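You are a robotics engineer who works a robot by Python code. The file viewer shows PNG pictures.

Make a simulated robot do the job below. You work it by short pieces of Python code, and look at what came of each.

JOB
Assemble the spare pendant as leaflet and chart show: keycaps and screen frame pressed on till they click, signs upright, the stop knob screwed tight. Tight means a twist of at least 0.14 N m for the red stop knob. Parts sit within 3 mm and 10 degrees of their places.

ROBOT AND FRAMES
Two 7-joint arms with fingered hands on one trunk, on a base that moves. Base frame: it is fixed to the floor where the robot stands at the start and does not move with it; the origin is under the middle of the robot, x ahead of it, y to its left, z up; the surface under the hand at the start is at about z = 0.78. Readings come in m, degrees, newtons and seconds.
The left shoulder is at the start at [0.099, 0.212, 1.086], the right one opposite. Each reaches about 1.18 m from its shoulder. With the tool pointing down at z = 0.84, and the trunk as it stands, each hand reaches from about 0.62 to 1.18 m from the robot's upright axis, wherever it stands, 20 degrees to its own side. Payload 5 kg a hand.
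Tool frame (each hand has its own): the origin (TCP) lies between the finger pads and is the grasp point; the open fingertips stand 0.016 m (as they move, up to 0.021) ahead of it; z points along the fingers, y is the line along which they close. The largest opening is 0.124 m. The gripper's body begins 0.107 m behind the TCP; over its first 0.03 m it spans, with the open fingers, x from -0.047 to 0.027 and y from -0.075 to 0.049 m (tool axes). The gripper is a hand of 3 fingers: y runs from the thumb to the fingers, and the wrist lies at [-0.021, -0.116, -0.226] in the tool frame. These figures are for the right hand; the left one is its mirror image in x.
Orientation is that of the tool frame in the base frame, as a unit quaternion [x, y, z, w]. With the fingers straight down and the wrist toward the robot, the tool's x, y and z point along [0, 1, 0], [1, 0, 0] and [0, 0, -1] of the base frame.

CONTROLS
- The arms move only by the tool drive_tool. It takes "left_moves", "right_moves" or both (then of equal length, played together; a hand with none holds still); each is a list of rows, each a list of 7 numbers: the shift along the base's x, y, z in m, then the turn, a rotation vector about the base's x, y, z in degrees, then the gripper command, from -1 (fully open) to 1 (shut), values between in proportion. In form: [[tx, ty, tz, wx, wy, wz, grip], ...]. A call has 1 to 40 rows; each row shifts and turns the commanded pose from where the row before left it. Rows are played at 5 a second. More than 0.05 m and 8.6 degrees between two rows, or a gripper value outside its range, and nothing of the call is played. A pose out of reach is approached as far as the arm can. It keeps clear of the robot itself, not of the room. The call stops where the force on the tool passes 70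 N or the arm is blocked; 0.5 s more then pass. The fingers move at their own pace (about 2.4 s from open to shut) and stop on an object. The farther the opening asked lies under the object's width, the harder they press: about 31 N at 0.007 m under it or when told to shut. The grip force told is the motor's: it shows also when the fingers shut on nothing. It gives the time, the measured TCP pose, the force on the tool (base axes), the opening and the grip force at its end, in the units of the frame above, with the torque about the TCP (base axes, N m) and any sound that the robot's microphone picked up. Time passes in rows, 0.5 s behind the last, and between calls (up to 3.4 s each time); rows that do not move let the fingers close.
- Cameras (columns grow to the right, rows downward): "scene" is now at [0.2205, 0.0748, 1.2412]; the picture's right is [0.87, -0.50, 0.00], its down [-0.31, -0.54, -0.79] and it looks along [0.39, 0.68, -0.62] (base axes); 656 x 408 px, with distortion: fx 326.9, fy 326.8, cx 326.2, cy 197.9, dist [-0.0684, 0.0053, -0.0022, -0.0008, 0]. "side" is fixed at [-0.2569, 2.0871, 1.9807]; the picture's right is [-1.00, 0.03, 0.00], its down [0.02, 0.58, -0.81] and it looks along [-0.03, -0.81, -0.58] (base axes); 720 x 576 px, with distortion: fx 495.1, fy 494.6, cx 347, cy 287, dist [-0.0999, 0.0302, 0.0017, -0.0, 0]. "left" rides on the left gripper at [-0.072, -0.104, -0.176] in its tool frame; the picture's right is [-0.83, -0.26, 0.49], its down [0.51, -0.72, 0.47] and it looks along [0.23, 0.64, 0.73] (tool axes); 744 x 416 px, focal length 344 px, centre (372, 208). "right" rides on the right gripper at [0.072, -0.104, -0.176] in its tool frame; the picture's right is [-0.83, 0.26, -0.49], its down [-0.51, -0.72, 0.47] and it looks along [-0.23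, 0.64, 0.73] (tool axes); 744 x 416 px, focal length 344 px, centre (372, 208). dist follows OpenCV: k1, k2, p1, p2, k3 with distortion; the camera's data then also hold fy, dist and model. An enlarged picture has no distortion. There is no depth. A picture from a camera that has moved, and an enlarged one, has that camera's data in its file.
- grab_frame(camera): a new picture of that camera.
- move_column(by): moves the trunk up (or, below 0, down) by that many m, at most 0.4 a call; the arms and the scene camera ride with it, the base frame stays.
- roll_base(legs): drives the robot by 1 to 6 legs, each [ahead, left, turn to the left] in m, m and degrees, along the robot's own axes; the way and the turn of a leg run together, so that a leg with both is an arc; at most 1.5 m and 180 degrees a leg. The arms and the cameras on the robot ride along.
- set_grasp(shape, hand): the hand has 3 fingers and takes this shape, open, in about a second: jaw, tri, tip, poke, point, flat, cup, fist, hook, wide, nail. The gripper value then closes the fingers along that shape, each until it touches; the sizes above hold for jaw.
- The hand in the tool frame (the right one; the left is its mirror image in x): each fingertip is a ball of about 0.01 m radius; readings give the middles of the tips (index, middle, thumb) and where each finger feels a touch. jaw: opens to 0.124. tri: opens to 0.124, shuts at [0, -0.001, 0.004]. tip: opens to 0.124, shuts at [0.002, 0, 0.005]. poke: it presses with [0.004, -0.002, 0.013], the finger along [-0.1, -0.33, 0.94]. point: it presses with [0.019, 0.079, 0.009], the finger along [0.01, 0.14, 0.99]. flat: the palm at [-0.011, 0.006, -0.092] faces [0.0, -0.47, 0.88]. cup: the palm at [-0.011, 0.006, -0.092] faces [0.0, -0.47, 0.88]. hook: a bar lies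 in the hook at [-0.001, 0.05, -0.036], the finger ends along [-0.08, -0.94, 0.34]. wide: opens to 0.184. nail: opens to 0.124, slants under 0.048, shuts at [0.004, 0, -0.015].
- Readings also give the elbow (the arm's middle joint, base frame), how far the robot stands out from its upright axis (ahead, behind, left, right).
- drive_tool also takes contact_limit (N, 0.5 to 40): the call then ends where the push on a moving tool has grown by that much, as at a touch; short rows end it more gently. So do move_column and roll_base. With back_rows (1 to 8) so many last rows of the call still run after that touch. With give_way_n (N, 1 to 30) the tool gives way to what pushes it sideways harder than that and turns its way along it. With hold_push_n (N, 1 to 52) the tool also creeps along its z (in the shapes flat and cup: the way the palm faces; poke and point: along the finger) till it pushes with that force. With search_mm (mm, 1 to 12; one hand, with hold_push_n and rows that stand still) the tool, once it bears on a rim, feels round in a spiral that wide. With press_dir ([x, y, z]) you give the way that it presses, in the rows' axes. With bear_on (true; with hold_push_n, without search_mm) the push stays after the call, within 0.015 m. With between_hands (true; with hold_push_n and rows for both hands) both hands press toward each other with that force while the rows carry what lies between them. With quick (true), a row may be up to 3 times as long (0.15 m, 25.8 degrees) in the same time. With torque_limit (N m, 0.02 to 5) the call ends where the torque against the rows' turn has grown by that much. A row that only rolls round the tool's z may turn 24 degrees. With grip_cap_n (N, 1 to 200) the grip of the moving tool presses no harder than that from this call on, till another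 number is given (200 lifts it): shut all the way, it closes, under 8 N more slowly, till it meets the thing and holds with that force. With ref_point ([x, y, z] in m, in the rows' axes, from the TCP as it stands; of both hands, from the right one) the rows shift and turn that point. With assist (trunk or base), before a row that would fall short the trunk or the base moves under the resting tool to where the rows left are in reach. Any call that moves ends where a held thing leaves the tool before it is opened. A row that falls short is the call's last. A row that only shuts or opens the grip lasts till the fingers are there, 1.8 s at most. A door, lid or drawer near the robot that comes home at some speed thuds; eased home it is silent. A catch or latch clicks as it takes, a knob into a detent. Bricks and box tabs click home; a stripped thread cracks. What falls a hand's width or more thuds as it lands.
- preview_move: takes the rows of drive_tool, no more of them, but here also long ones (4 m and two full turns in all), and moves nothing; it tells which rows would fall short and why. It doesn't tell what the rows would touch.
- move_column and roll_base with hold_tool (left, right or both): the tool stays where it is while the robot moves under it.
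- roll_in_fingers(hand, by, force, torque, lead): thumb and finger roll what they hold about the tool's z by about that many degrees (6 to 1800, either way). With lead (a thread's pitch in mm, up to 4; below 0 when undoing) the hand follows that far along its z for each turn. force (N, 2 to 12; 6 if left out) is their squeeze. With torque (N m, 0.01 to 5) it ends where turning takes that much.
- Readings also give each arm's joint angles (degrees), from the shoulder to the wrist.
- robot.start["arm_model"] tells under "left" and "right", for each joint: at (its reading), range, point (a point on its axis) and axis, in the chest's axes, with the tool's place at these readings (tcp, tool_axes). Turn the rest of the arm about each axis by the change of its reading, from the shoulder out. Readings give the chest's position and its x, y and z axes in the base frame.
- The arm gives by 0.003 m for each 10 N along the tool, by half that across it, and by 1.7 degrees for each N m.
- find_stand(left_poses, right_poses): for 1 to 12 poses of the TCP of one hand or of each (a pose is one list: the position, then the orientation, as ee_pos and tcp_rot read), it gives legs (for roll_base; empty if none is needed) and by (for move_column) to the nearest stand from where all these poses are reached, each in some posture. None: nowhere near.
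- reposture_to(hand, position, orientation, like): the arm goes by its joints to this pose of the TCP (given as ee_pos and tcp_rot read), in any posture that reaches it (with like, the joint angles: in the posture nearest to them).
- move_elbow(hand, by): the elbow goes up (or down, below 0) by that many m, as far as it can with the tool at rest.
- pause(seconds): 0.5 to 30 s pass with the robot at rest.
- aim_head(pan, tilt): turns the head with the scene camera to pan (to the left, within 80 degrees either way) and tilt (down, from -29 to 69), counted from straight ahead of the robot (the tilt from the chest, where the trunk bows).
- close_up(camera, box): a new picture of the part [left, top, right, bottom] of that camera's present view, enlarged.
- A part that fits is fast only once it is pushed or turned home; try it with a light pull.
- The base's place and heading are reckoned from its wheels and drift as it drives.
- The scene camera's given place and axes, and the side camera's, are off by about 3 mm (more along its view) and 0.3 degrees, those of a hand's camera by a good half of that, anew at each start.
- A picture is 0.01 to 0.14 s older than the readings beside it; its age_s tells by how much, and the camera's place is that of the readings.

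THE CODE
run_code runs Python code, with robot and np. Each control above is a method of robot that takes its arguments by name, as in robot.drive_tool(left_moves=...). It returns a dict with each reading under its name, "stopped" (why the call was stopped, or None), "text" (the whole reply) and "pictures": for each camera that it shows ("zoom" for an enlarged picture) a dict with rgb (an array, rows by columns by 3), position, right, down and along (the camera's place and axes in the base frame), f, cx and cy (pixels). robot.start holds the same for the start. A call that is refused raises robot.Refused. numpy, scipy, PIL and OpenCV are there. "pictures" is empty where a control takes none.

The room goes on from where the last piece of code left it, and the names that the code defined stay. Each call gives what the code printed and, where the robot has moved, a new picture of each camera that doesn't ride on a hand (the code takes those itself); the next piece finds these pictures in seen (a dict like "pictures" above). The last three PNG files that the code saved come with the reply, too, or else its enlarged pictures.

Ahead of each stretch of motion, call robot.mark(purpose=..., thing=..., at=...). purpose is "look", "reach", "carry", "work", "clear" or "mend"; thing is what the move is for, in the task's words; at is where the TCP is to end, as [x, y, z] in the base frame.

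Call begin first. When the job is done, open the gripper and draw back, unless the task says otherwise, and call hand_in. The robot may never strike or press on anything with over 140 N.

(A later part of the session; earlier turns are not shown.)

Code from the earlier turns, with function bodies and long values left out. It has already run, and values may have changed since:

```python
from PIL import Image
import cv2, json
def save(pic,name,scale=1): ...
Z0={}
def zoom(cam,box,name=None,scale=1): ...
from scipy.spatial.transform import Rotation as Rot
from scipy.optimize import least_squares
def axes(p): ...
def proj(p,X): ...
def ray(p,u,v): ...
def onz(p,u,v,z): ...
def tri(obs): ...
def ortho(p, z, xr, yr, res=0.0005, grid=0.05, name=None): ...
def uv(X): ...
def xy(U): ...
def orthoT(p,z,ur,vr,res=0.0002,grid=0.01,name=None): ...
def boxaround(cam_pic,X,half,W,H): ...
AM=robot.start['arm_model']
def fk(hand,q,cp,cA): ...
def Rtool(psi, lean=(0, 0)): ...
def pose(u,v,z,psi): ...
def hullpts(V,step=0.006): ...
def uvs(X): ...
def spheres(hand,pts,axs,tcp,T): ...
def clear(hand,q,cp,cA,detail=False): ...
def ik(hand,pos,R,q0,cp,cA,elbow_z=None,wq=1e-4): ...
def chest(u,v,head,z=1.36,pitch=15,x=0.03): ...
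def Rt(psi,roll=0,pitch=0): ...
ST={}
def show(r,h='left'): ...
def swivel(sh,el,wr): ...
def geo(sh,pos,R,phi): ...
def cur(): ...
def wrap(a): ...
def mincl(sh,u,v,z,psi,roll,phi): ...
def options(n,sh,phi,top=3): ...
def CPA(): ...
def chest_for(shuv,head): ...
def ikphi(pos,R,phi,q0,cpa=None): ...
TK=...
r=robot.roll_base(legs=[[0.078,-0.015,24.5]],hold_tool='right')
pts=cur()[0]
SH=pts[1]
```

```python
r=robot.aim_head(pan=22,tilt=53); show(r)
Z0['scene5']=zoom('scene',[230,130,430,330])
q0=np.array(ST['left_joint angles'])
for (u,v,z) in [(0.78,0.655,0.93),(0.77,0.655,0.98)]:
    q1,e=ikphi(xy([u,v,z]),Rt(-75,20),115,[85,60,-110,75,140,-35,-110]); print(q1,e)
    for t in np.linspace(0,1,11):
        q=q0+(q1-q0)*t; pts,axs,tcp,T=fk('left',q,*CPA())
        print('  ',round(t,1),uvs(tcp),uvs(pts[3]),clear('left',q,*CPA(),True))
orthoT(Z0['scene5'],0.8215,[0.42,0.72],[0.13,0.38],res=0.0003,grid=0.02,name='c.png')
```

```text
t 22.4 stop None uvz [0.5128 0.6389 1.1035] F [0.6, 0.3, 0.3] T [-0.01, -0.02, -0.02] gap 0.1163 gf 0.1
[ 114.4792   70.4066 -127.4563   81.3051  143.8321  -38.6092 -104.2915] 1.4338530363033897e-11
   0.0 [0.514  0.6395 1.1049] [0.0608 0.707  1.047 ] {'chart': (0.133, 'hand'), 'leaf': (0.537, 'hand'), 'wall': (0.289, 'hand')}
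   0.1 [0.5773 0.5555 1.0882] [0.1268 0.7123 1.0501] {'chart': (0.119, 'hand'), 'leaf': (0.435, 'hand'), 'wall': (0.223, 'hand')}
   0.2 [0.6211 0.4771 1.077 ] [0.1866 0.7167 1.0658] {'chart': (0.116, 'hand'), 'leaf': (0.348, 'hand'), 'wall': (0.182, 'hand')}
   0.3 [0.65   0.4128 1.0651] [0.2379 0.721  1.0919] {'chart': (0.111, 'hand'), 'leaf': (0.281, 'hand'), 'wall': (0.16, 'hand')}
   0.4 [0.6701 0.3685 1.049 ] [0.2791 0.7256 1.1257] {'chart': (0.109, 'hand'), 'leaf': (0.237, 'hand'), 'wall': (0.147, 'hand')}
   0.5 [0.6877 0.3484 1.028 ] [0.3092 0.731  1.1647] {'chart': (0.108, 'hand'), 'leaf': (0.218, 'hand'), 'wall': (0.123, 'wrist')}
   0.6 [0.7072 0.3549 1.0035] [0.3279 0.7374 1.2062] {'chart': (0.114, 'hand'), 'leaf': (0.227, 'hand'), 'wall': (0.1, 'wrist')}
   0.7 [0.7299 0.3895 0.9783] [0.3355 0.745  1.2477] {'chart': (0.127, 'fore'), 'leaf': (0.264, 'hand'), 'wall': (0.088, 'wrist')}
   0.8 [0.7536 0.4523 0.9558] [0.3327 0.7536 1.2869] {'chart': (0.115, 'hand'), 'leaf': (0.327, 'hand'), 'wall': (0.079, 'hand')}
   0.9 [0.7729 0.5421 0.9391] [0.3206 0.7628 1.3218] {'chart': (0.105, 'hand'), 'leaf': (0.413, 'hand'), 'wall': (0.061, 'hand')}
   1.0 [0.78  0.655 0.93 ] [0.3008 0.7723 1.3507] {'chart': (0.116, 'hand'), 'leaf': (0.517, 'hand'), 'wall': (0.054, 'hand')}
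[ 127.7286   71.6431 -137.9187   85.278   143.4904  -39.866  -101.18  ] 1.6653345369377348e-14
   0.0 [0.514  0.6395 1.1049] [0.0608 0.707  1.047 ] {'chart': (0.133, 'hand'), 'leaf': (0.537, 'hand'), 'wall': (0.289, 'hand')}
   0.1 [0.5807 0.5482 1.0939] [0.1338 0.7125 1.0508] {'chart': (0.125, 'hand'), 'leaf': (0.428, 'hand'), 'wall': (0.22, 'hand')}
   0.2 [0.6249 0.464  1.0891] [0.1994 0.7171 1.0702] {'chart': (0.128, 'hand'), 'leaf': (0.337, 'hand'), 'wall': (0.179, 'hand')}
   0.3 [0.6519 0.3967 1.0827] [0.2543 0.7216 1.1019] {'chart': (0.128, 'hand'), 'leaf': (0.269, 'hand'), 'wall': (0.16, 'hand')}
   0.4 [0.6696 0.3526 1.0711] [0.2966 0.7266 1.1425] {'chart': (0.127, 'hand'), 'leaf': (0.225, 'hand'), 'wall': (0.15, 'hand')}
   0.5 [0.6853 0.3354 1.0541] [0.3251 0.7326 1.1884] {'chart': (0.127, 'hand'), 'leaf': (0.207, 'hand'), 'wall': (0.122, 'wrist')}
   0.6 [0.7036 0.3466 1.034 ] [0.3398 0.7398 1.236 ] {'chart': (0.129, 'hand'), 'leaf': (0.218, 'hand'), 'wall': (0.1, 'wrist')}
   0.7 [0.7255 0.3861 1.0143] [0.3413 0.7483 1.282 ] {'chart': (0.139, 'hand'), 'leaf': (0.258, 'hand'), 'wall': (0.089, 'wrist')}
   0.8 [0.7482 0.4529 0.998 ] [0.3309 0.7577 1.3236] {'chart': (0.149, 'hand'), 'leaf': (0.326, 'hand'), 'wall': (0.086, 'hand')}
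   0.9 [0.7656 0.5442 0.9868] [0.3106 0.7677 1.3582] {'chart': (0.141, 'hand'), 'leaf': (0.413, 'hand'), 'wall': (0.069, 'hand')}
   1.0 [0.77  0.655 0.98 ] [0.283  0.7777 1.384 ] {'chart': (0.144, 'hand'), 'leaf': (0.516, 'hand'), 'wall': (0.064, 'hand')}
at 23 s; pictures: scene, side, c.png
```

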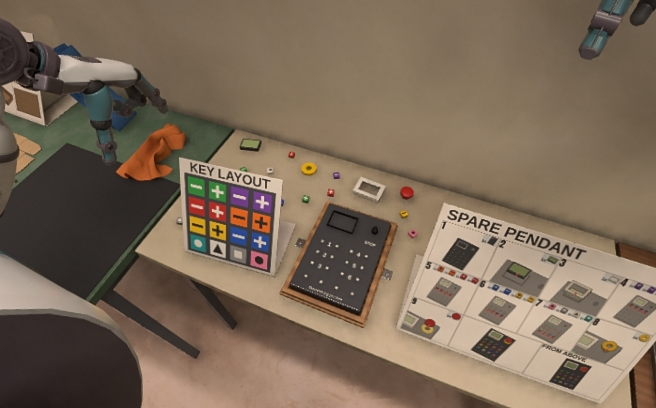

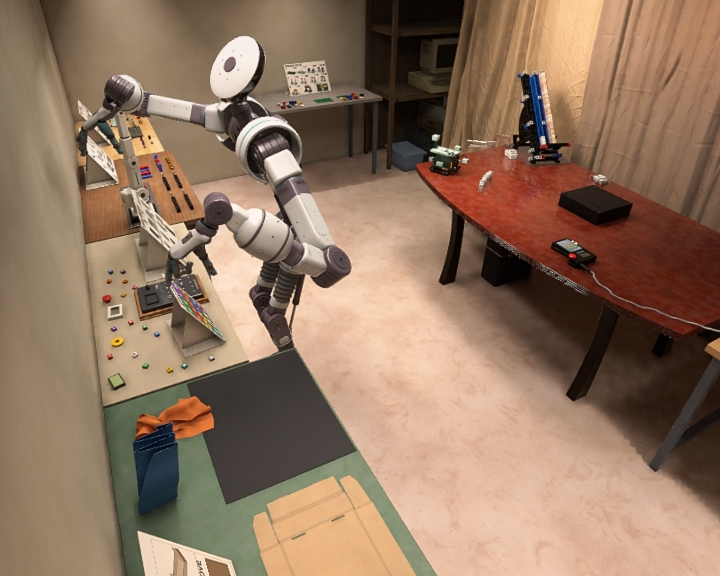

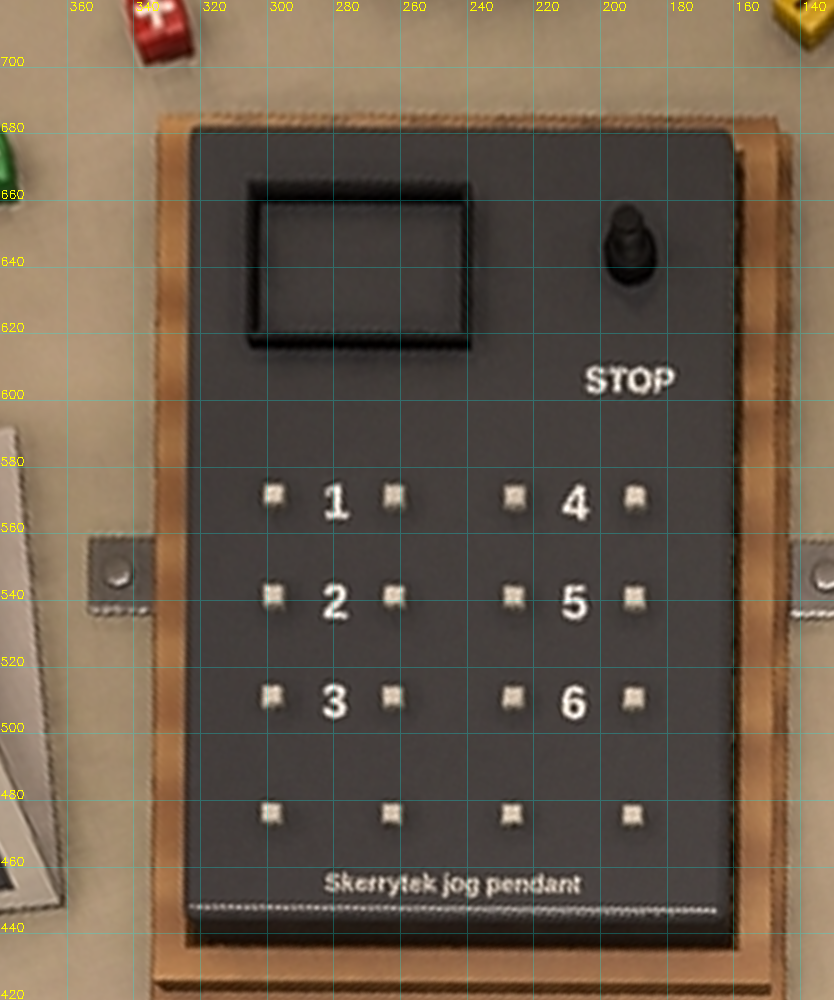

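```python
from scipy.spatial.transform import Slerp
from scipy.interpolate import PchipInterpolator
GR=[-1.0]
def now():
    return np.array(ST['left_ee_pos']),Rot.from_quat(ST['left_tcp_rot']).as_matrix()
def angs(R):
    # psi, roll, pitch of Rt
    M=Rtool(0).T@R; a=Rot.from_matrix(M).as_euler('ZYX',degrees=True); return np.array([-a[0],a[1],a[2]])
def gcmd(gap): return float(np.clip(1-2*gap/0.124,-1,1))
def state():
    p,R=now(); return np.r_[uvs(p),angs(R)]
def plan(wps,step=0.04,turn=7.5,ease=True,nmin=1):
    # wps: [u,v,z,psi,roll,pitch]; smooth curve through them from the present pose
    W=np.array([state()]+[list(w)+[0]*(6-len(w)) for w in wps],float)
    seg=np.maximum(np.linalg.norm(np.diff(W[:,:3],axis=0),axis=1)/step,np.linalg.norm(np.diff(W[:,3:],axis=0),axis=1)/turn)+1e-6
    s=np.r_[0,np.cumsum(seg)]
    f=PchipInterpolator(s,W) 
    ss=np.linspace(0,s[-1],400); D=f(ss)
    d=np.maximum(np.linalg.norm(np.diff(D[:,:3],axis=0),axis=1)/step,np.linalg.norm(np.diff(D[:,3:],axis=0),axis=1)/turn)+1e-9
    c=np.r_[0,np.cumsum(d)]; L=c[-1]
    if ease and L>2:
        n=int(np.ceil(L+1.2)); w=np.ones(n); w[0]=0.5; w[-1]=0.35
    else:
        n=max(int(np.ceil(L)),nmin); w=np.ones(n)
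    t=np.cumsum(w)/w.sum()*L
    return f(np.interp(t,c,ss))
def rows_of(P,grip=None):
    p,R=now(); rows=[]
    g=GR[0] if grip is None else grip
    for w in P:
        p1=xy(w[:3]); R1=Rt(*w[3:6])
        rows.append([float(x) for x in np.r_[p1-p,Rot.from_matrix(R1@R.T).as_rotvec(degrees=True),g]]); p,R=p1,R1
    return rows
def phinow():
    pts=cur()[0]; return swivel(pts[1],pts[3],pts[5])
def checkpath(P,phis):
    sh=cur()[0][1]; out={}
    for phi in phis:
        best={}
        for i,w in enumerate(P):
            g=geo(sh,xy(w[:3]),Rt(*w[3:6]),phi)
            if g is None: best['reach']=(-1,i); continue
            for k,v in g[0].items():
                if k not in best or v[0]<best[k][0]: best[k]=(v[0],v[1],i)
        out[int(phi)]=best
    return out
def drive(rows,**kw):
    r=robot.drive_tool(left_moves=rows,**kw); GR[0]=rows[-1][6]; show(r)
    print('   angs',np.round(state()[3:],1),'q',ST['left_joint angles'],'phi %.0f'%phinow(),clear('left',ST['left_joint angles'],*CPA(),True)); return r
def go(wps,grip=None,step=0.04,turn=7.5,**kw):
    P=plan(wps,step,turn); return drive(rows_of(P,grip),**kw)
print(state())
P=plan([[0.77,0.65,1.0,-75,20]])
for k,v in checkpath(P,(10,30,50,70)).items(): print(k,v)
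rows=rows_of(P,gcmd(0.074)); print(len(rows)); print(robot.preview_move(left_moves=rows)['text'])
```

```text
[ 0.5128  0.6389  1.1035 -0.3141  0.      0.    ]
10 {'chart': (0.04, 'fore', 11), 'leaf': (0.435, 'elbow', 10), 'wall': (0.064, 'hand', 11)}
30 {'chart': (0.075, 'fore', 11), 'leaf': (0.5, 'hand', 6), 'wall': (0.064, 'hand', 11)}
50 {'chart': (0.105, 'hand', 5), 'leaf': (0.5, 'hand', 6), 'wall': (0.064, 'hand', 11)}
70 {'chart': (0.105, 'hand', 5), 'leaf': (0.5, 'hand', 6), 'wall': (0.064, 'hand', 11)}
12
every row is in reach
left fingertips at the last pose, as now bent (base frame): [[0.481, 0.856, 0.998], [0.427, 0.908, 1.059], [0.39, 0.966, 0.999]]
at 25 s; pictures: scene, side
```

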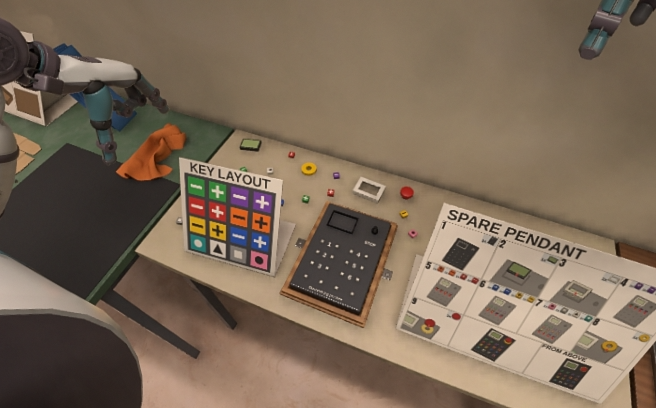

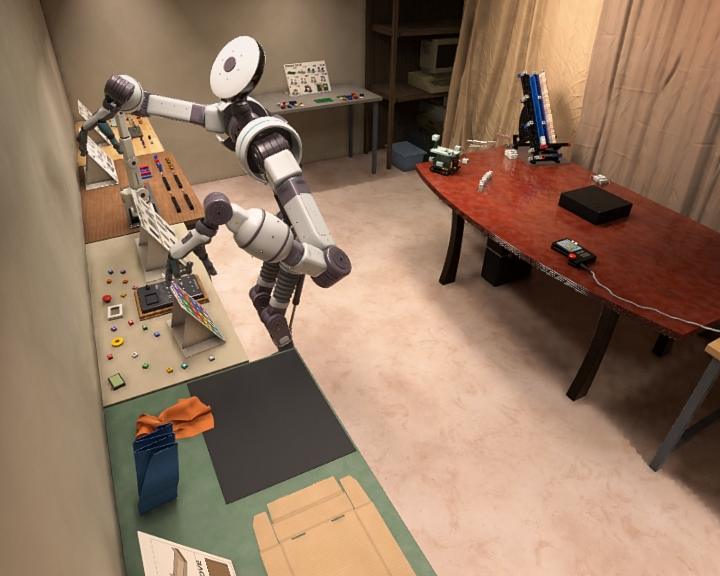

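```python
robot.mark(purpose='reach',thing='screen',at=[float(x) for x in xy([0.817,0.652,0.79])])
r=drive(rows); print(r['left_fingertips'],uvs(r['left_elbow']))
r=robot.grab_frame(camera='left'); L1p=r['pictures']['left']; save(L1p,'a.png',1.5)
```

```text
t 27.9 stop None uvz [0.7712 0.6512 0.9994] F [-0.5, 0.1, 0.2] T [0.02, 0.04, -0.02] gap 0.0725 gf 0.0
  > left joints allow a turn about the tool's z of: [120.0, -320.0]
   angs [-75.   19.8   0. ] q [39.5, 54.1, -4.2, 86.5, 85.3, -81.2, -79.0] phi 51 {'chart': (0.122, 'fore'), 'leaf': (0.513, 'hand'), 'wall': (0.064, 'hand')}
[[0.0001, 0.0468, 0.0051], [0.013, -0.0044, -0.0563], [-0.0002, -0.0482, 0.0039]] [0.2601 0.7196 1.0963]
at 28 s; pictures: scene, side, a.png
```

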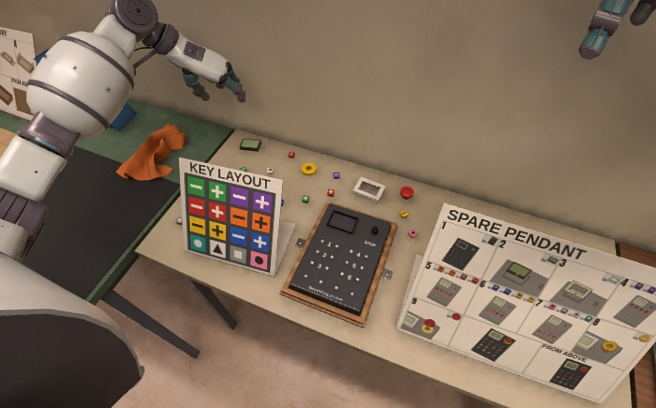

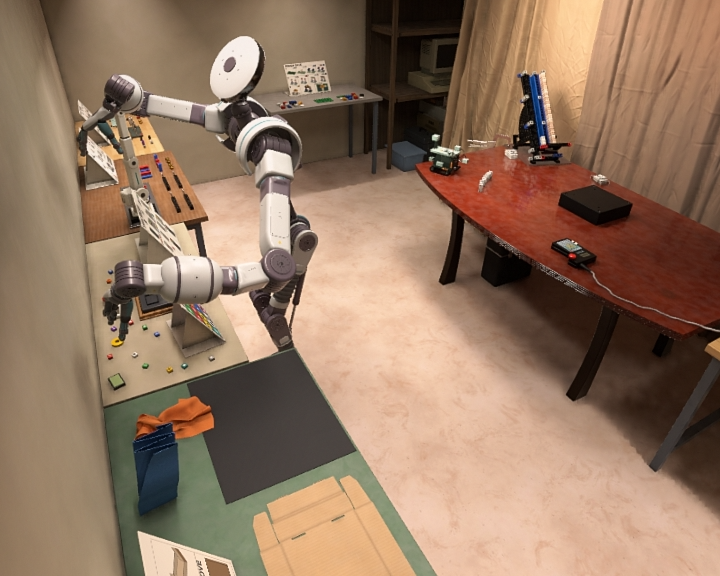

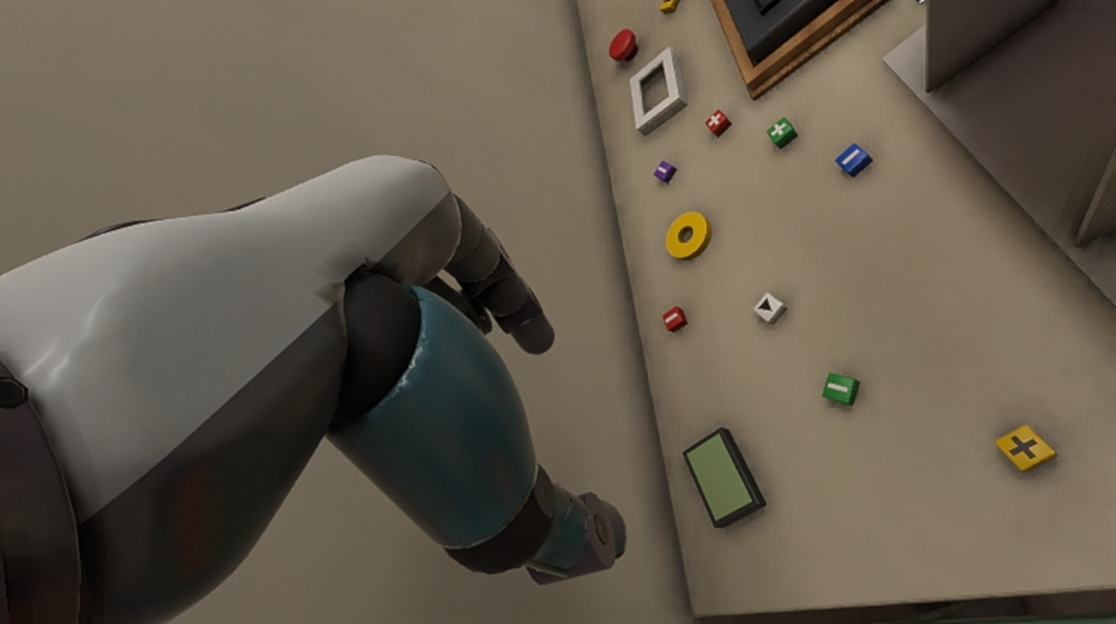

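```python
def zat(U,half=62,name=None,scale=1,cam='left'):
    # enlarged picture of the left camera round a table-frame point
    if cam=='left':
        p,R=now(); ref=dict(position=p+R@CAM['t'],right=R@CAM['R'][0],down=R@CAM['R'][1],along=R@CAM['R'][2],f=344.2,cx=372.,cy=208.); W,H=744,416
    else:
        ref=robot.grab_frame(camera=cam)['pictures'][cam]; H,W=ref['rgb'].shape[:2]
    z=zoom(cam,boxaround(ref,xy(U),half,W,H),name,scale); z['tcp']=now(); z['tips']=np.array(ST['left_fingertips']); return z
p,R=now(); CAM=dict(t=R.T@(L1p['position']-p),R=axes(L1p)@R); print(CAM)
V={}
V['scr1']=zat([.817,.65,.79],80)
V['grp1']=zoom('left',[400,0,700,330])
orthoT(V['scr1'],0.7925,[0.76,0.88],[0.59,0.71],res=0.00015,grid=0.01,name='a.png')
orthoT(V['grp1'],0.7915,[0.6,0.88],[0.2,0.72],res=0.0004,grid=0.02,name='b.png')
r=robot.move_elbow(hand='left',by=0.27); show(r); print(r['left_joint angles'],phinow(),uvs(r['left_elbow']))
```

```text
{'t': array([-0.074 , -0.1038, -0.1783]), 'R': array([[-0.8298, -0.2629,  0.4922],
       [ 0.5078, -0.7215,  0.4707],
       [ 0.2314,  0.6406,  0.7322]])}
t 32.4 stop None uvz [0.7708 0.6513 0.9989] F [-0.9, -0.4, -0.1] T [-0.02, -0.04, 0.02] gap 0.0725 gf 0.0
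[122.2, 74.4, -126.4, 86.6, 134.6, -43.4, -93.8] 108.33131559538478 [0.2698 0.7827 1.3648]
at 32 s; pictures: scene, side, a.png, b.png
```

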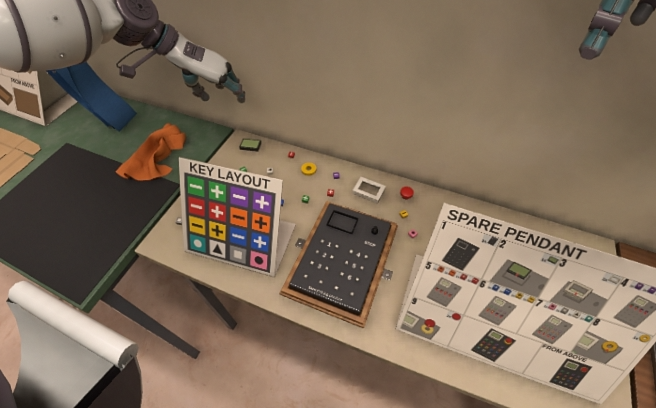

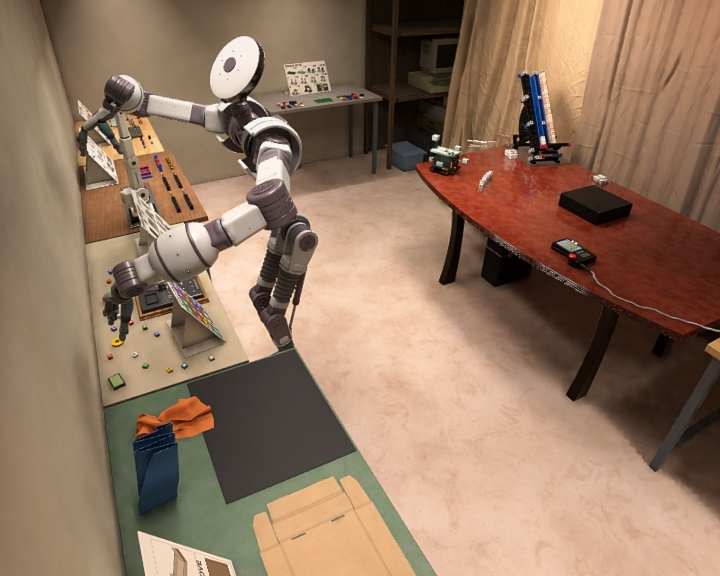

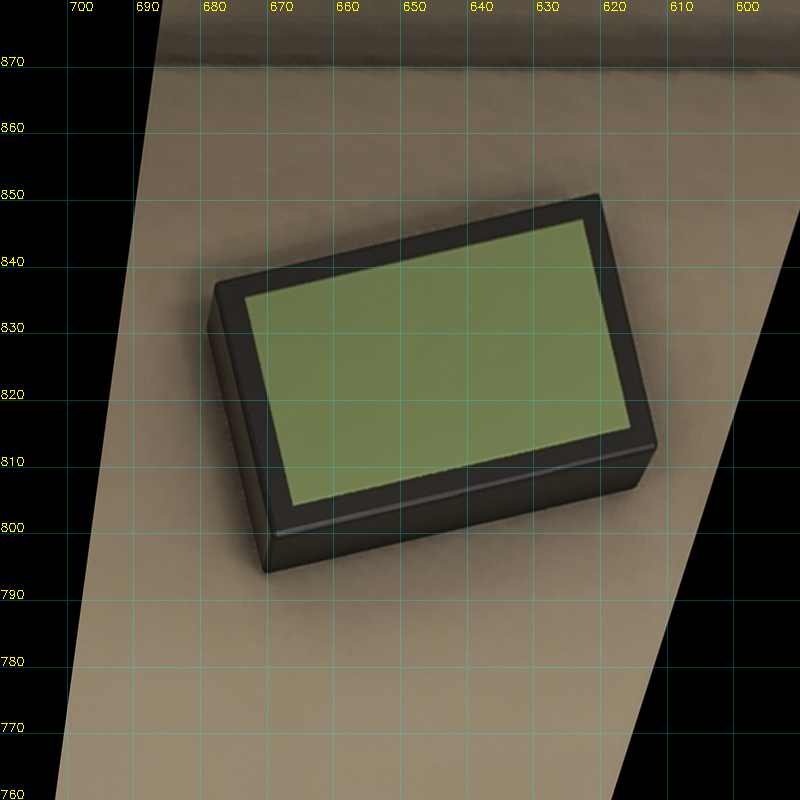

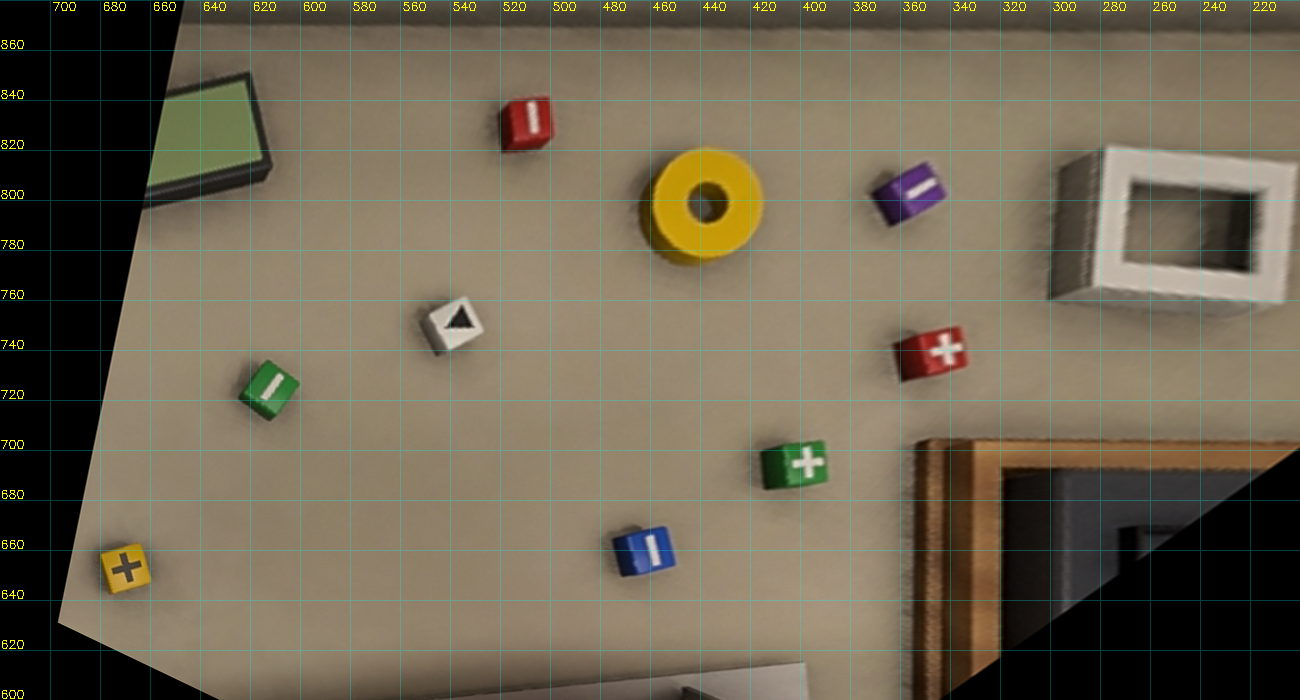

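```python
_p=xy([0.524,0.2445,0]); TH=np.radians(23.7); OFF=np.zeros(3)
def xy(U):
    U=np.asarray(U,float); c,s=np.cos(TH),np.sin(TH)
    return np.stack([U[...,0]*c-U[...,1]*s,U[...,0]*s+U[...,1]*c,U[...,2]],-1)+OFF
OFF=_p-xy([0.52,0.25,0])
def uvs(X):
    X=np.asarray(X,float)-OFF; c,s=np.cos(TH),np.sin(TH)
    return np.stack([X[...,0]*c+X[...,1]*s,-X[...,0]*s+X[...,1]*c,X[...,2]],-1)
def dirT(d): return xy(d)-OFF
def quad(p,mask):
    cs,_=cv2.findContours(mask.astype(np.uint8),cv2.RETR_EXTERNAL,cv2.CHAIN_APPROX_NONE); c=max(cs,key=cv2.contourArea)
    return c[:,0,:]+0.5
def greenrect(p,z):
    hsv=cv2.cvtColor(p['rgb'],cv2.COLOR_RGB2HSV); m=(hsv[...,0]>30)&(hsv[...,0]<55)&(hsv[...,1]>60)&(hsv[...,2]>70)
    c=quad(p,m); U=np.array([uvs(onz(p,a,b,z)) for a,b in c])
    (cx,cy),(w,h),a=cv2.minAreaRect((U[:,:2]*1000).astype(np.float32)); return np.array([cx,cy,w,h,a])
print(greenrect(V['scr1'],0.7925),greenrect(V['scr1'],0.7945))
P=plan([[0.805,0.653,0.85,-76.2,18]]); print(checkpath(P,(90,108)))
r=drive(rows_of(P))
V['scr2']=zat([.817,.653,.79],100,'a.png',1.5)
for z in (0.7905,0.7925,0.7945): print(z,greenrect(V['scr1'],z),greenrect(V['scr2'],z))
```

```text
[817.4498 653.0496  32.1997  52.0848  13.6519] [816.2623 653.4573  32.0155  51.7869  13.6519]
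{90: {'chart': (0.086, 'fore', 5), 'leaf': (0.52, 'hand', 0), 'wall': (0.028, 'hand', 5)}, 108: {'chart': (0.107, 'fore', 5), 'leaf': (0.52, 'hand', 0), 'wall': (0.028, 'hand', 5)}}
t 34.0 stop None uvz [0.8047 0.6518 0.8533] F [0.3, 0.0, 0.3] T [-0.01, -0.04, 0.0] gap 0.0725 gf 0.0
  > left joints allow a turn about the tool's z of: [110.0, -70.0]
   angs [-76.   18.4  -0.2] q [93.6, 63.7, -108.6, 69.1, 143.2, -42.3, -108.5] phi 112 {'chart': (0.116, 'hand'), 'leaf': (0.519, 'hand'), 'wall': (0.029, 'hand')}
0.7905 [818.6373 652.642   32.3839  52.3827  13.6518] [819.0892 652.7943  32.4056  52.5372  13.8149]
0.7925 [817.4498 653.0496  32.1997  52.0848  13.6519] [817.5306 653.493   32.092   52.0286  13.8148]
0.7945 [816.2623 653.4573  32.0155  51.7869  13.6519] [815.9723 654.1918  31.7783  51.52    13.8148]
at 34 s; pictures: scene, side, a.png
```

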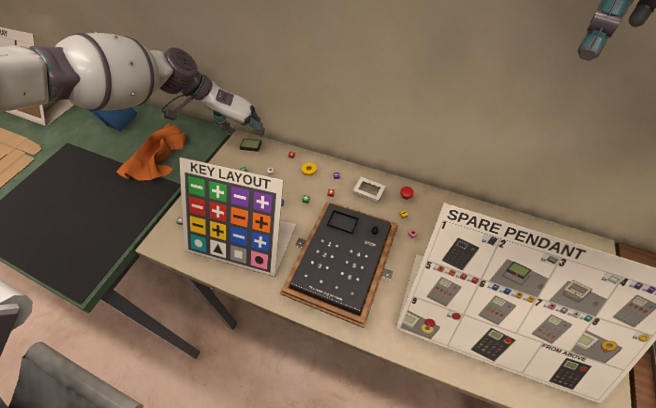

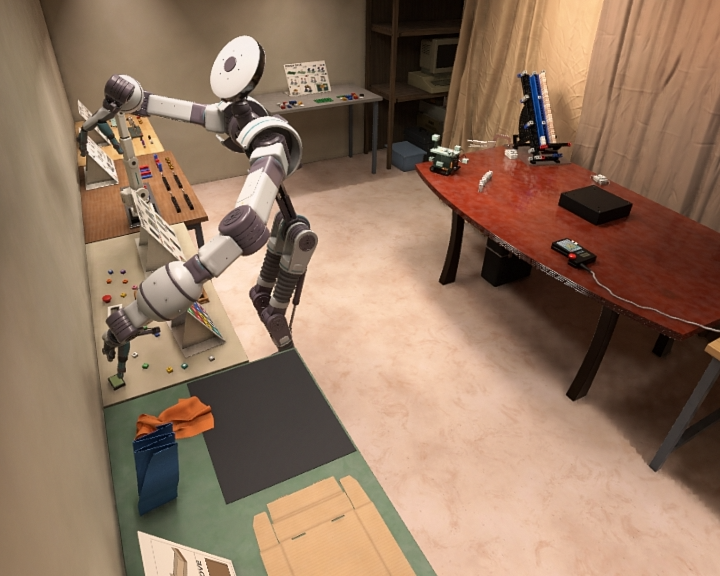

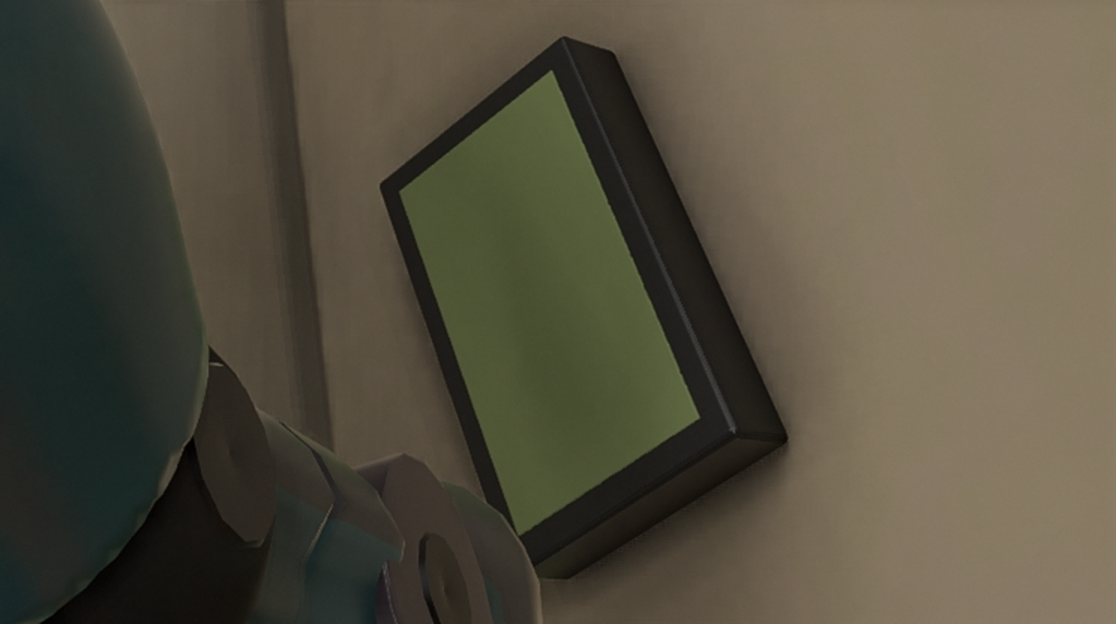

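```python
r=robot.grab_frame(camera='left'); print([k for k in r.keys()])
def sync():
    r=robot.pause(seconds=0.5); ST.update({k:v for k,v in r.items() if k not in('pictures','text')}); return r
def tipmid(): t=np.array(ST['left_fingertips']); return (t[0]+t[2])/2
def tcp_for(U,ang,m=None):
    m=tipmid() if m is None else np.array(m)
    return list(uvs(xy(U)-Rt(*ang)@m))+list(ang)
def down(dz,lim=3,n=None,grip=None,**kw):
    n=n or max(1,int(np.ceil(dz/0.002)))
    g=GR[0] if grip is None else grip
    return drive([[0,0,-dz/n,0,0,0,g]]*n,contact_limit=lim,**kw)
print(V['scr2']['position'],r['pictures']['left']['position'])
p,R=now(); print(R.T@(r['pictures']['left']['position']-p))
A=(-76.2,18,0.6)
w=tcp_for([0.8173,0.6535,0.800],A); w1=list(w); w1[2]+=0.018
r=go([w1,w],step=0.02)
V['scr3']=zat([.817,.653,.79],110,'a.png',1.5); print(greenrect(V['scr3'],0.7925))
p,R=now(); print(R.T@(V['scr3']['position']-p))
```

```text
['stopped', 'text', 'taken', 'pictures']
[0.3125 0.9289 0.9971] [0.3125 0.9289 0.9971]
[-0.0727 -0.106  -0.1762]
t 35.2 stop None uvz [0.8167 0.6525 0.8012] F [0.0, -0.3, 0.7] T [0.0, 0.01, 0.0] gap 0.0725 gf 0.1
  > left joints allow a turn about the tool's z of: [110.0, -80.0]
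   angs [-76.3  17.5   0.6] q [86.3, 59.5, -102.7, 62.1, 142.7, -43.3, -111.0] phi 111 {'chart': (0.089, 'fore'), 'leaf': (0.521, 'hand'), 'wall': (0.016, 'hand')}
[816.499  654.0253  32.1311  51.92    13.8467]
[-0.0732 -0.1054 -0.1776]
at 35 s; pictures: scene, side, a.png
```

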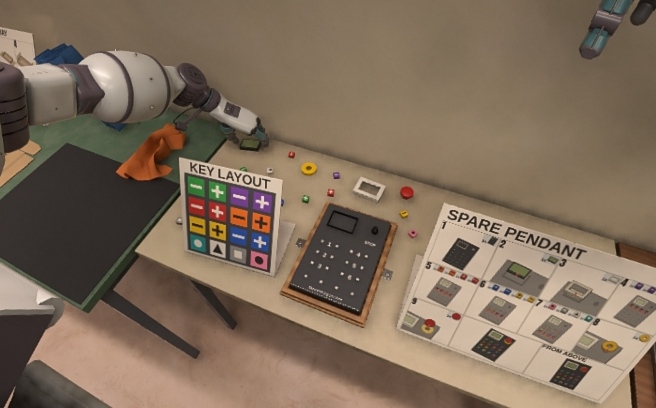

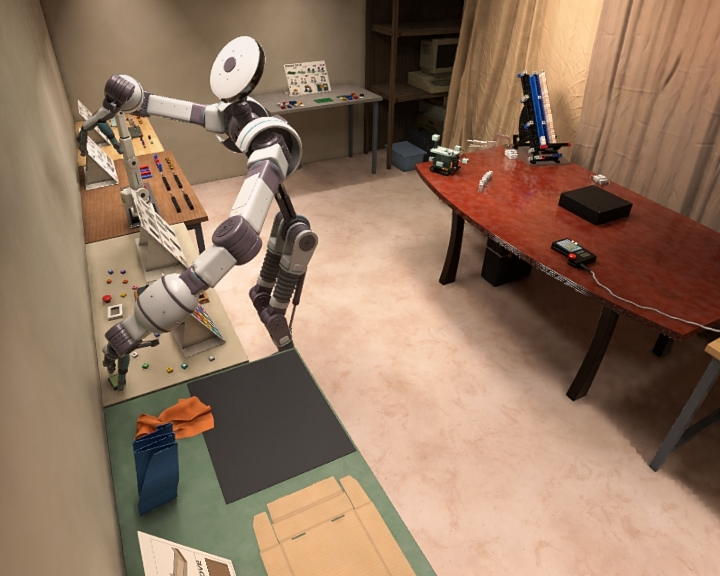

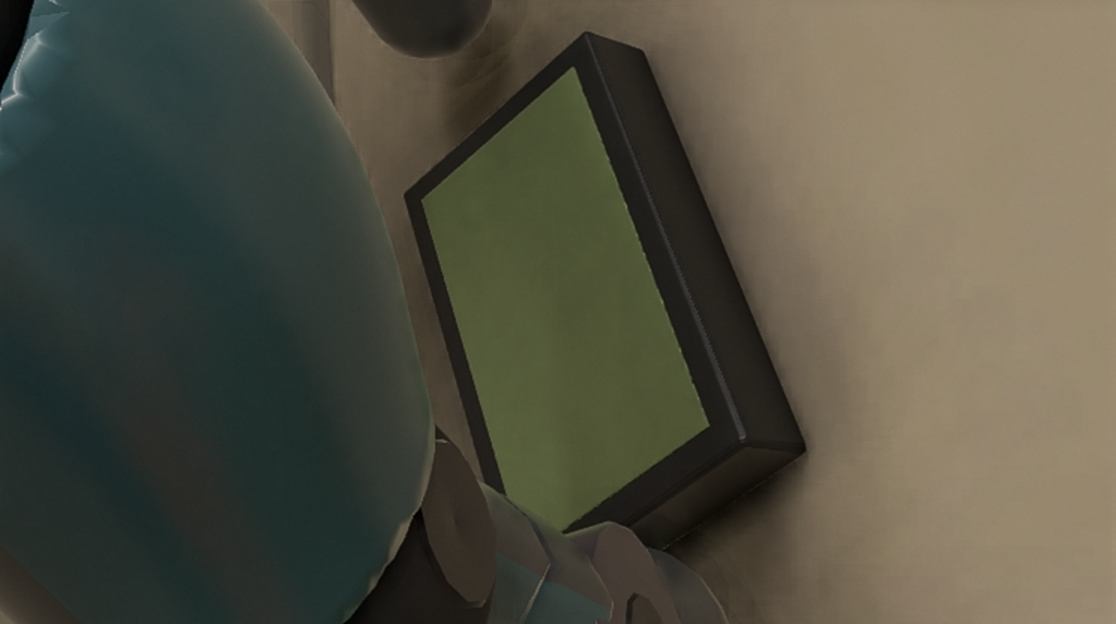

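```python
CMD=[None]
def cmdpose():
    return CMD[0] if CMD[0] is not None else now()
def cstate():
    p,R=cmdpose(); return np.r_[uvs(p),angs(R)]
def plan(wps,step=0.04,turn=7.5,ease=True,nmin=1,start=None):
    W=np.array([cstate() if start is None else start]+[list(w)+[0]*(6-len(w)) for w in wps],float)
    seg=np.maximum(np.linalg.norm(np.diff(W[:,:3],axis=0),axis=1)/step,np.linalg.norm(np.diff(W[:,3:],axis=0),axis=1)/turn)+1e-6
    s=np.r_[0,np.cumsum(seg)]
    f=PchipInterpolator(s,W) 
    ss=np.linspace(0,s[-1],400); D=f(ss)
    d=np.maximum(np.linalg.norm(np.diff(D[:,:3],axis=0),axis=1)/step,np.linalg.norm(np.diff(D[:,3:],axis=0),axis=1)/turn)+1e-9
    c=np.r_[0,np.cumsum(d)]; L=c[-1]
    if ease and L>2:
        n=int(np.ceil(L+1.2)); w=np.ones(n); w[0]=0.5; w[-1]=0.35
    else:
        n=max(int(np.ceil(L)),nmin); w=np.ones(n)
    t=np.cumsum(w)/w.sum()*L
    return f(np.interp(t,c,ss))
def rows_of(P,grip=None,settle=0):
    p,R=cmdpose(); rows=[]
    g=GR[0] if grip is None else grip
    for i,w in enumerate(P):
        p1=xy(w[:3]); R1=Rt(*w[3:6]); gi=g[i] if hasattr(g,'__len__') else g
        rows.append([float(x) for x in np.r_[p1-p,Rot.from_matrix(R1@R.T).as_rotvec(degrees=True),gi]]); p,R=p1,R1
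    return rows+[[0,0,0,0,0,0,rows[-1][6]]]*settle
def drive(rows,quiet=False,**kw):
    p,R=cmdpose()
    r=robot.drive_tool(left_moves=rows,**kw); GR[0]=rows[-1][6]; show(r)
    if r['stopped'] is None and not any(k in kw for k in('hold_push_n','give_way_n')):
        for w in rows: p=p+np.array(w[:3]); R=Rot.from_rotvec(w[3:6],degrees=True).as_matrix()@R
        CMD[0]=(p,R); err=(uvs(now()[0])-uvs(p))*1000
    else: CMD[0]=None; err=None
    if not quiet: print('   angs',np.round(state()[3:],1),'err',None if err is None else np.round(err,1),'q',[int(x) for x in ST['left_joint angles']],'phi %.0f'%phinow(),[v[0] for v in clear('left',ST['left_joint angles'],*CPA(),True).values()])
    return r
def go(wps,grip=None,step=0.04,turn=7.5,settle=1,**kw):
    P=plan(wps,step,turn); return drive(rows_of(P,grip,settle),**kw)
def show(r,h='left'):
    ST.update({k:v for k,v in r.items() if k not in('pictures','text')})
    p=np.array(r[h+'_ee_pos']); F=np.array(r[h+'_contact_force']); 
    print('t',r['time_s'],'stop',r['stopped'],'uvz',uvs(p),'Fuvz',np.round(uvs(F+OFF),1),'T',r[h+'_wrist_torque'],'gap',r[h+'_finger_gap'],'gf',r[h+'_finger_force'])
    known=('time_s','left_','right_','trunk travel','robot x','stands out','chest','head pan','left joints allow')
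    for l in r['text'].split('\n'):
        if not l.startswith(known) or 'touch' in l or 'mean' in l: print('  >',l)
d=dirT([-0.001,0.0003,-0.002])
rows=[[float(d[0]),float(d[1]),float(d[2]),0,0,0,GR[0]]]+[[0,0,-0.0015,0,0,0,GR[0]]]*7
r=drive(rows,contact_limit=3); print(r['left_fingertips'])
```

```text
t 37.0 stop stopped in row 7 (left hand): the force on the tool changed by as much as was asked; the commanded pose now lies on the row's line, as far along as the tool got uvz [0.8151 0.6541 0.7965] Fuvz [-0.1 -0.1  0.7] T [-0.03, -0.05, 0.01] gap 0.0719 gf 0.0
  > left_touch: [[-0.0045, 0.0508, 0.0166], -, -]
  > stopped in row 7 (left hand): the force on the tool changed by as much as was asked; the commanded pose now lies on the row's line, as far along as the tool got
   angs [-76.3  17.6   0.7] err None q [85, 59, -102, 61, 142, -43, -111] phi 111 [0.085, 0.52, 0.017]
[[0.0001, 0.0468, 0.0051], [0.013, -0.0044, -0.0563], [-0.0002, -0.0482, 0.0039]]
at 37 s; pictures: scene, side
```

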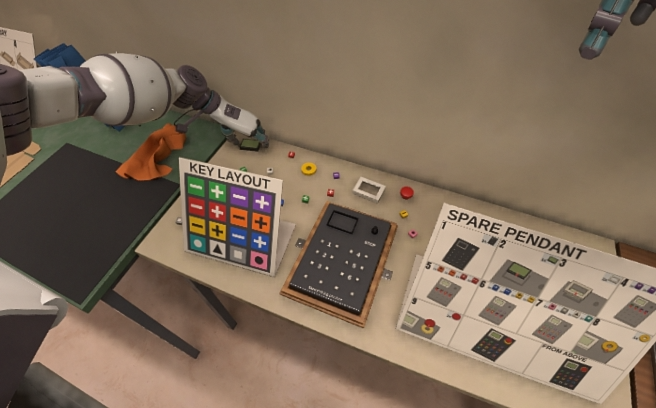

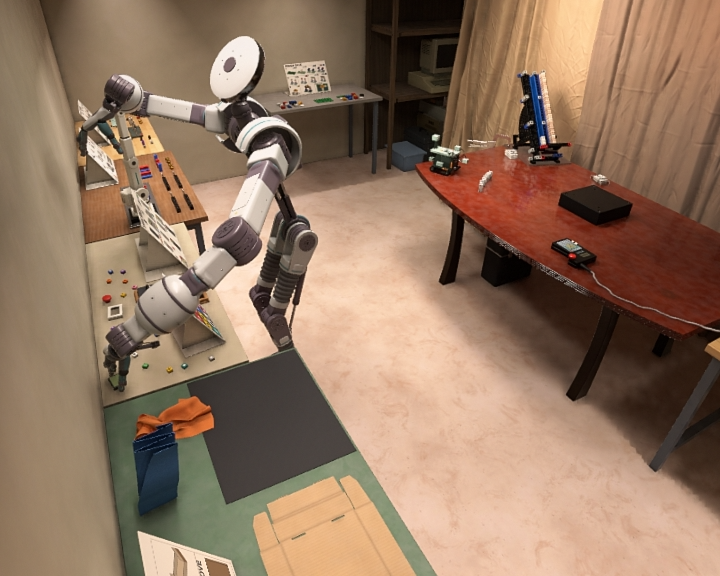

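```python
r=drive([[0,0,0,0,0,0,GR[0]]]*2+[[0,0,0,0,0,0,1.0]]*2,hold_push_n=3,press_dir=[0,0,-1],grip_cap_n=8); print(r['left_fingertips'])
V['scr4']=zat([.817,.653,.79],120,'a.png',1.5); print(greenrect(V['scr4'],0.7925))
zoom('scene',[215,105,285,165],'b.png',1.3)
```

```text
t 40.9 stop None uvz [0.8158 0.6527 0.7919] Fuvz [-0.1  0.4  0.6] T [0.0, 0.06, -0.08] gap 0.0 gf 8.3
  > left_mean force: [0.05, -0.07, 0.12]
  > right_mean force: [0.03, -0.01, 0.02]
   angs [-76.3  17.6   0.7] err None q [84, 59, -101, 61, 142, -43, -111] phi 111 [0.082, 0.52, 0.017]
[[-0.0068, 0.0064, -0.0151], [0.0129, -0.0031, -0.0586], [-0.0031, -0.0105, -0.017]]
[795.1299 675.5099   0.       0.       0.    ]
at 41 s; pictures: scene, side, a.png, b.png
```

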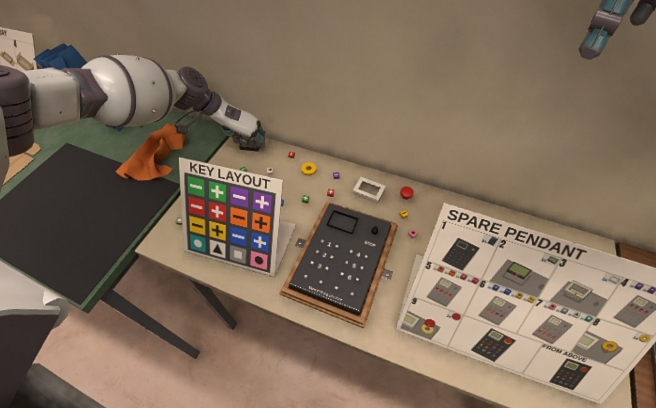

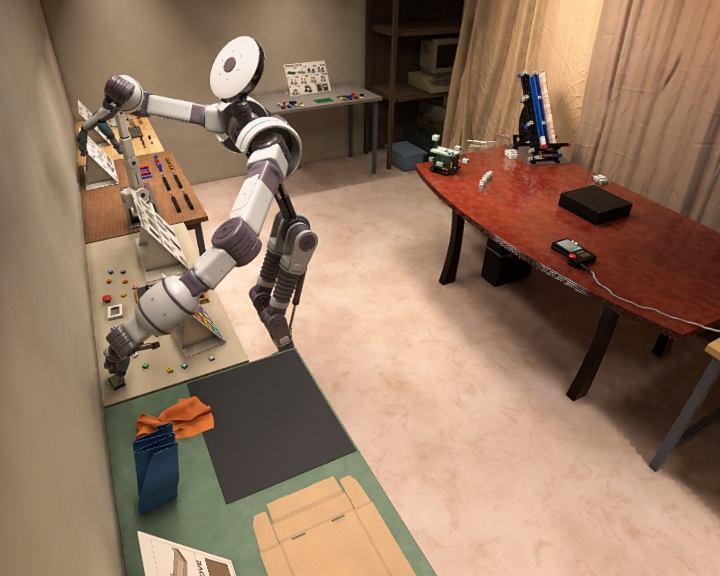

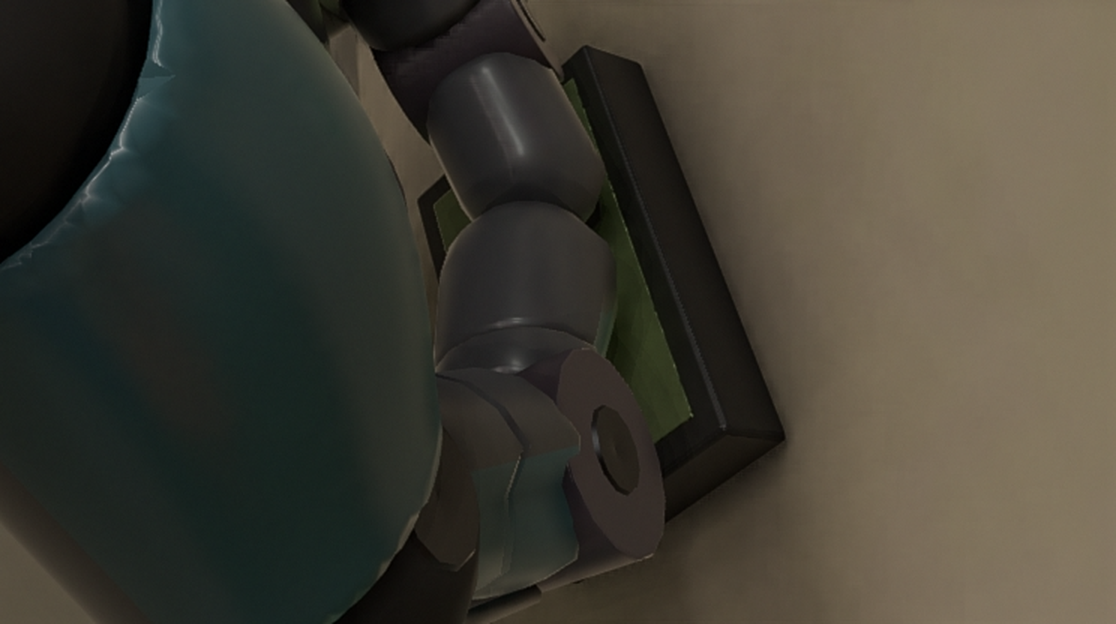

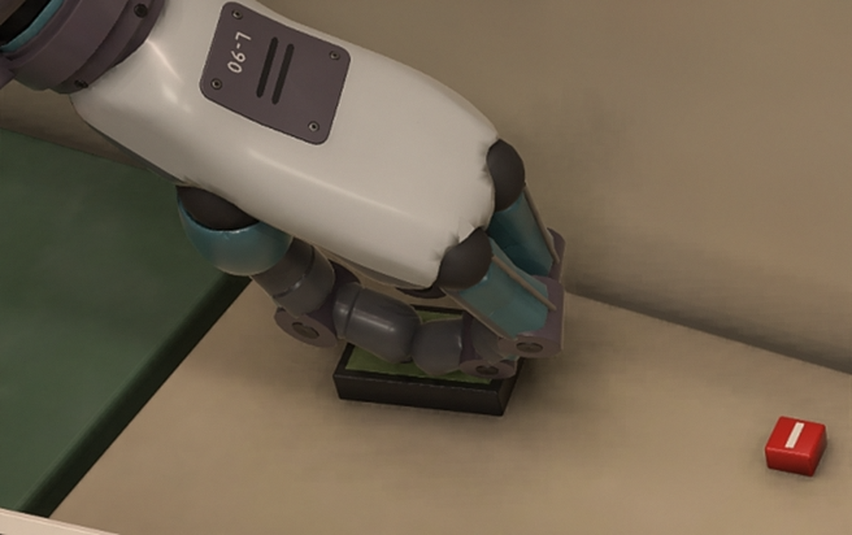

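```python
def vheight(p,top,bot,ztop):
    A=onz(p,*top,ztop); d=ray(p,*bot); o=p['position']
    t=((A-o)[:2]@d[:2])/(d[:2]@d[:2]); B=o+t*d
    return uvs(A),uvs(B)
print(vheight(V['scr2'],(735/1.5,431/1.5),(788/1.5,438/1.5),0.7925))
print(vheight(V['scr2'],(566/1.5,37/1.5),(614/1.5,52/1.5),0.7925))
print(vheight(V['scr3'],(744/1.5,439/1.5),(806/1.5,449/1.5),0.7925))
print(vheight(V['scr4'],(723/1.5,428/1.5),(786/1.5,438/1.5),0.7925))
print(vheight(V['scr4'],(584/1.5,45/1.5),(640/1.5,64/1.5),0.7925))
def overlay(p,name,balls=(),pts=(),scale=1.5):
    im=cv2.resize(p['rgb'],None,fx=scale,fy=scale,interpolation=cv2.INTER_CUBIC)
    im=np.clip(255*(im/255.)**0.7,0,255).astype(np.uint8)
    for c,r_ in balls:
        d=c-p['position']; n=d/np.linalg.norm(d); a=np.cross(n,[0,0,1.]); a/=np.linalg.norm(a); b=np.cross(n,a)
        th=np.linspace(0,2*np.pi,60); q=proj(p,c+r_*(np.outer(np.cos(th),a)+np.outer(np.sin(th),b)))*scale
        cv2.polylines(im,[np.round(q).astype(np.int32)],True,(0,255,0),1)
    for X in pts:
        q=proj(p,X)*scale; cv2.drawMarker(im,(int(q[0]),int(q[1])),(255,0,0),cv2.MARKER_CROSS,10,1)
    Image.fromarray(im).save(name)
def tipsW(p): t,R=p['tcp']; return [t+R@p['tips'][0],t+R@p['tips'][2]]
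overlay(V['scr3'],'a.png',[(c,0.01) for c in tipsW(V['scr3'])],tipsW(V['scr3']))
overlay(V['scr4'],'b.png',[(c,0.01) for c in tipsW(V['scr4'])],tipsW(V['scr4']))
z=zat([.817,.653,.80],60,cam='side'); overlay(z,'c.png',[(c,0.01) for c in tipsW(z)],tipsW(z))
```

```text
(array([0.7913, 0.6775, 0.7925]), array([0.7912, 0.6775, 0.7813]))
(array([0.8048, 0.6208, 0.7925]), array([0.8047, 0.6207, 0.7818]))
(array([0.7903, 0.6779, 0.7925]), array([0.7903, 0.6779, 0.7813]))
(array([0.7906, 0.6784, 0.7925]), array([0.7906, 0.6785, 0.7808]))
(array([0.8044, 0.6216, 0.7925]), array([0.8043, 0.6215, 0.7812]))
at 41 s; pictures: a.png, b.png, c.png
```

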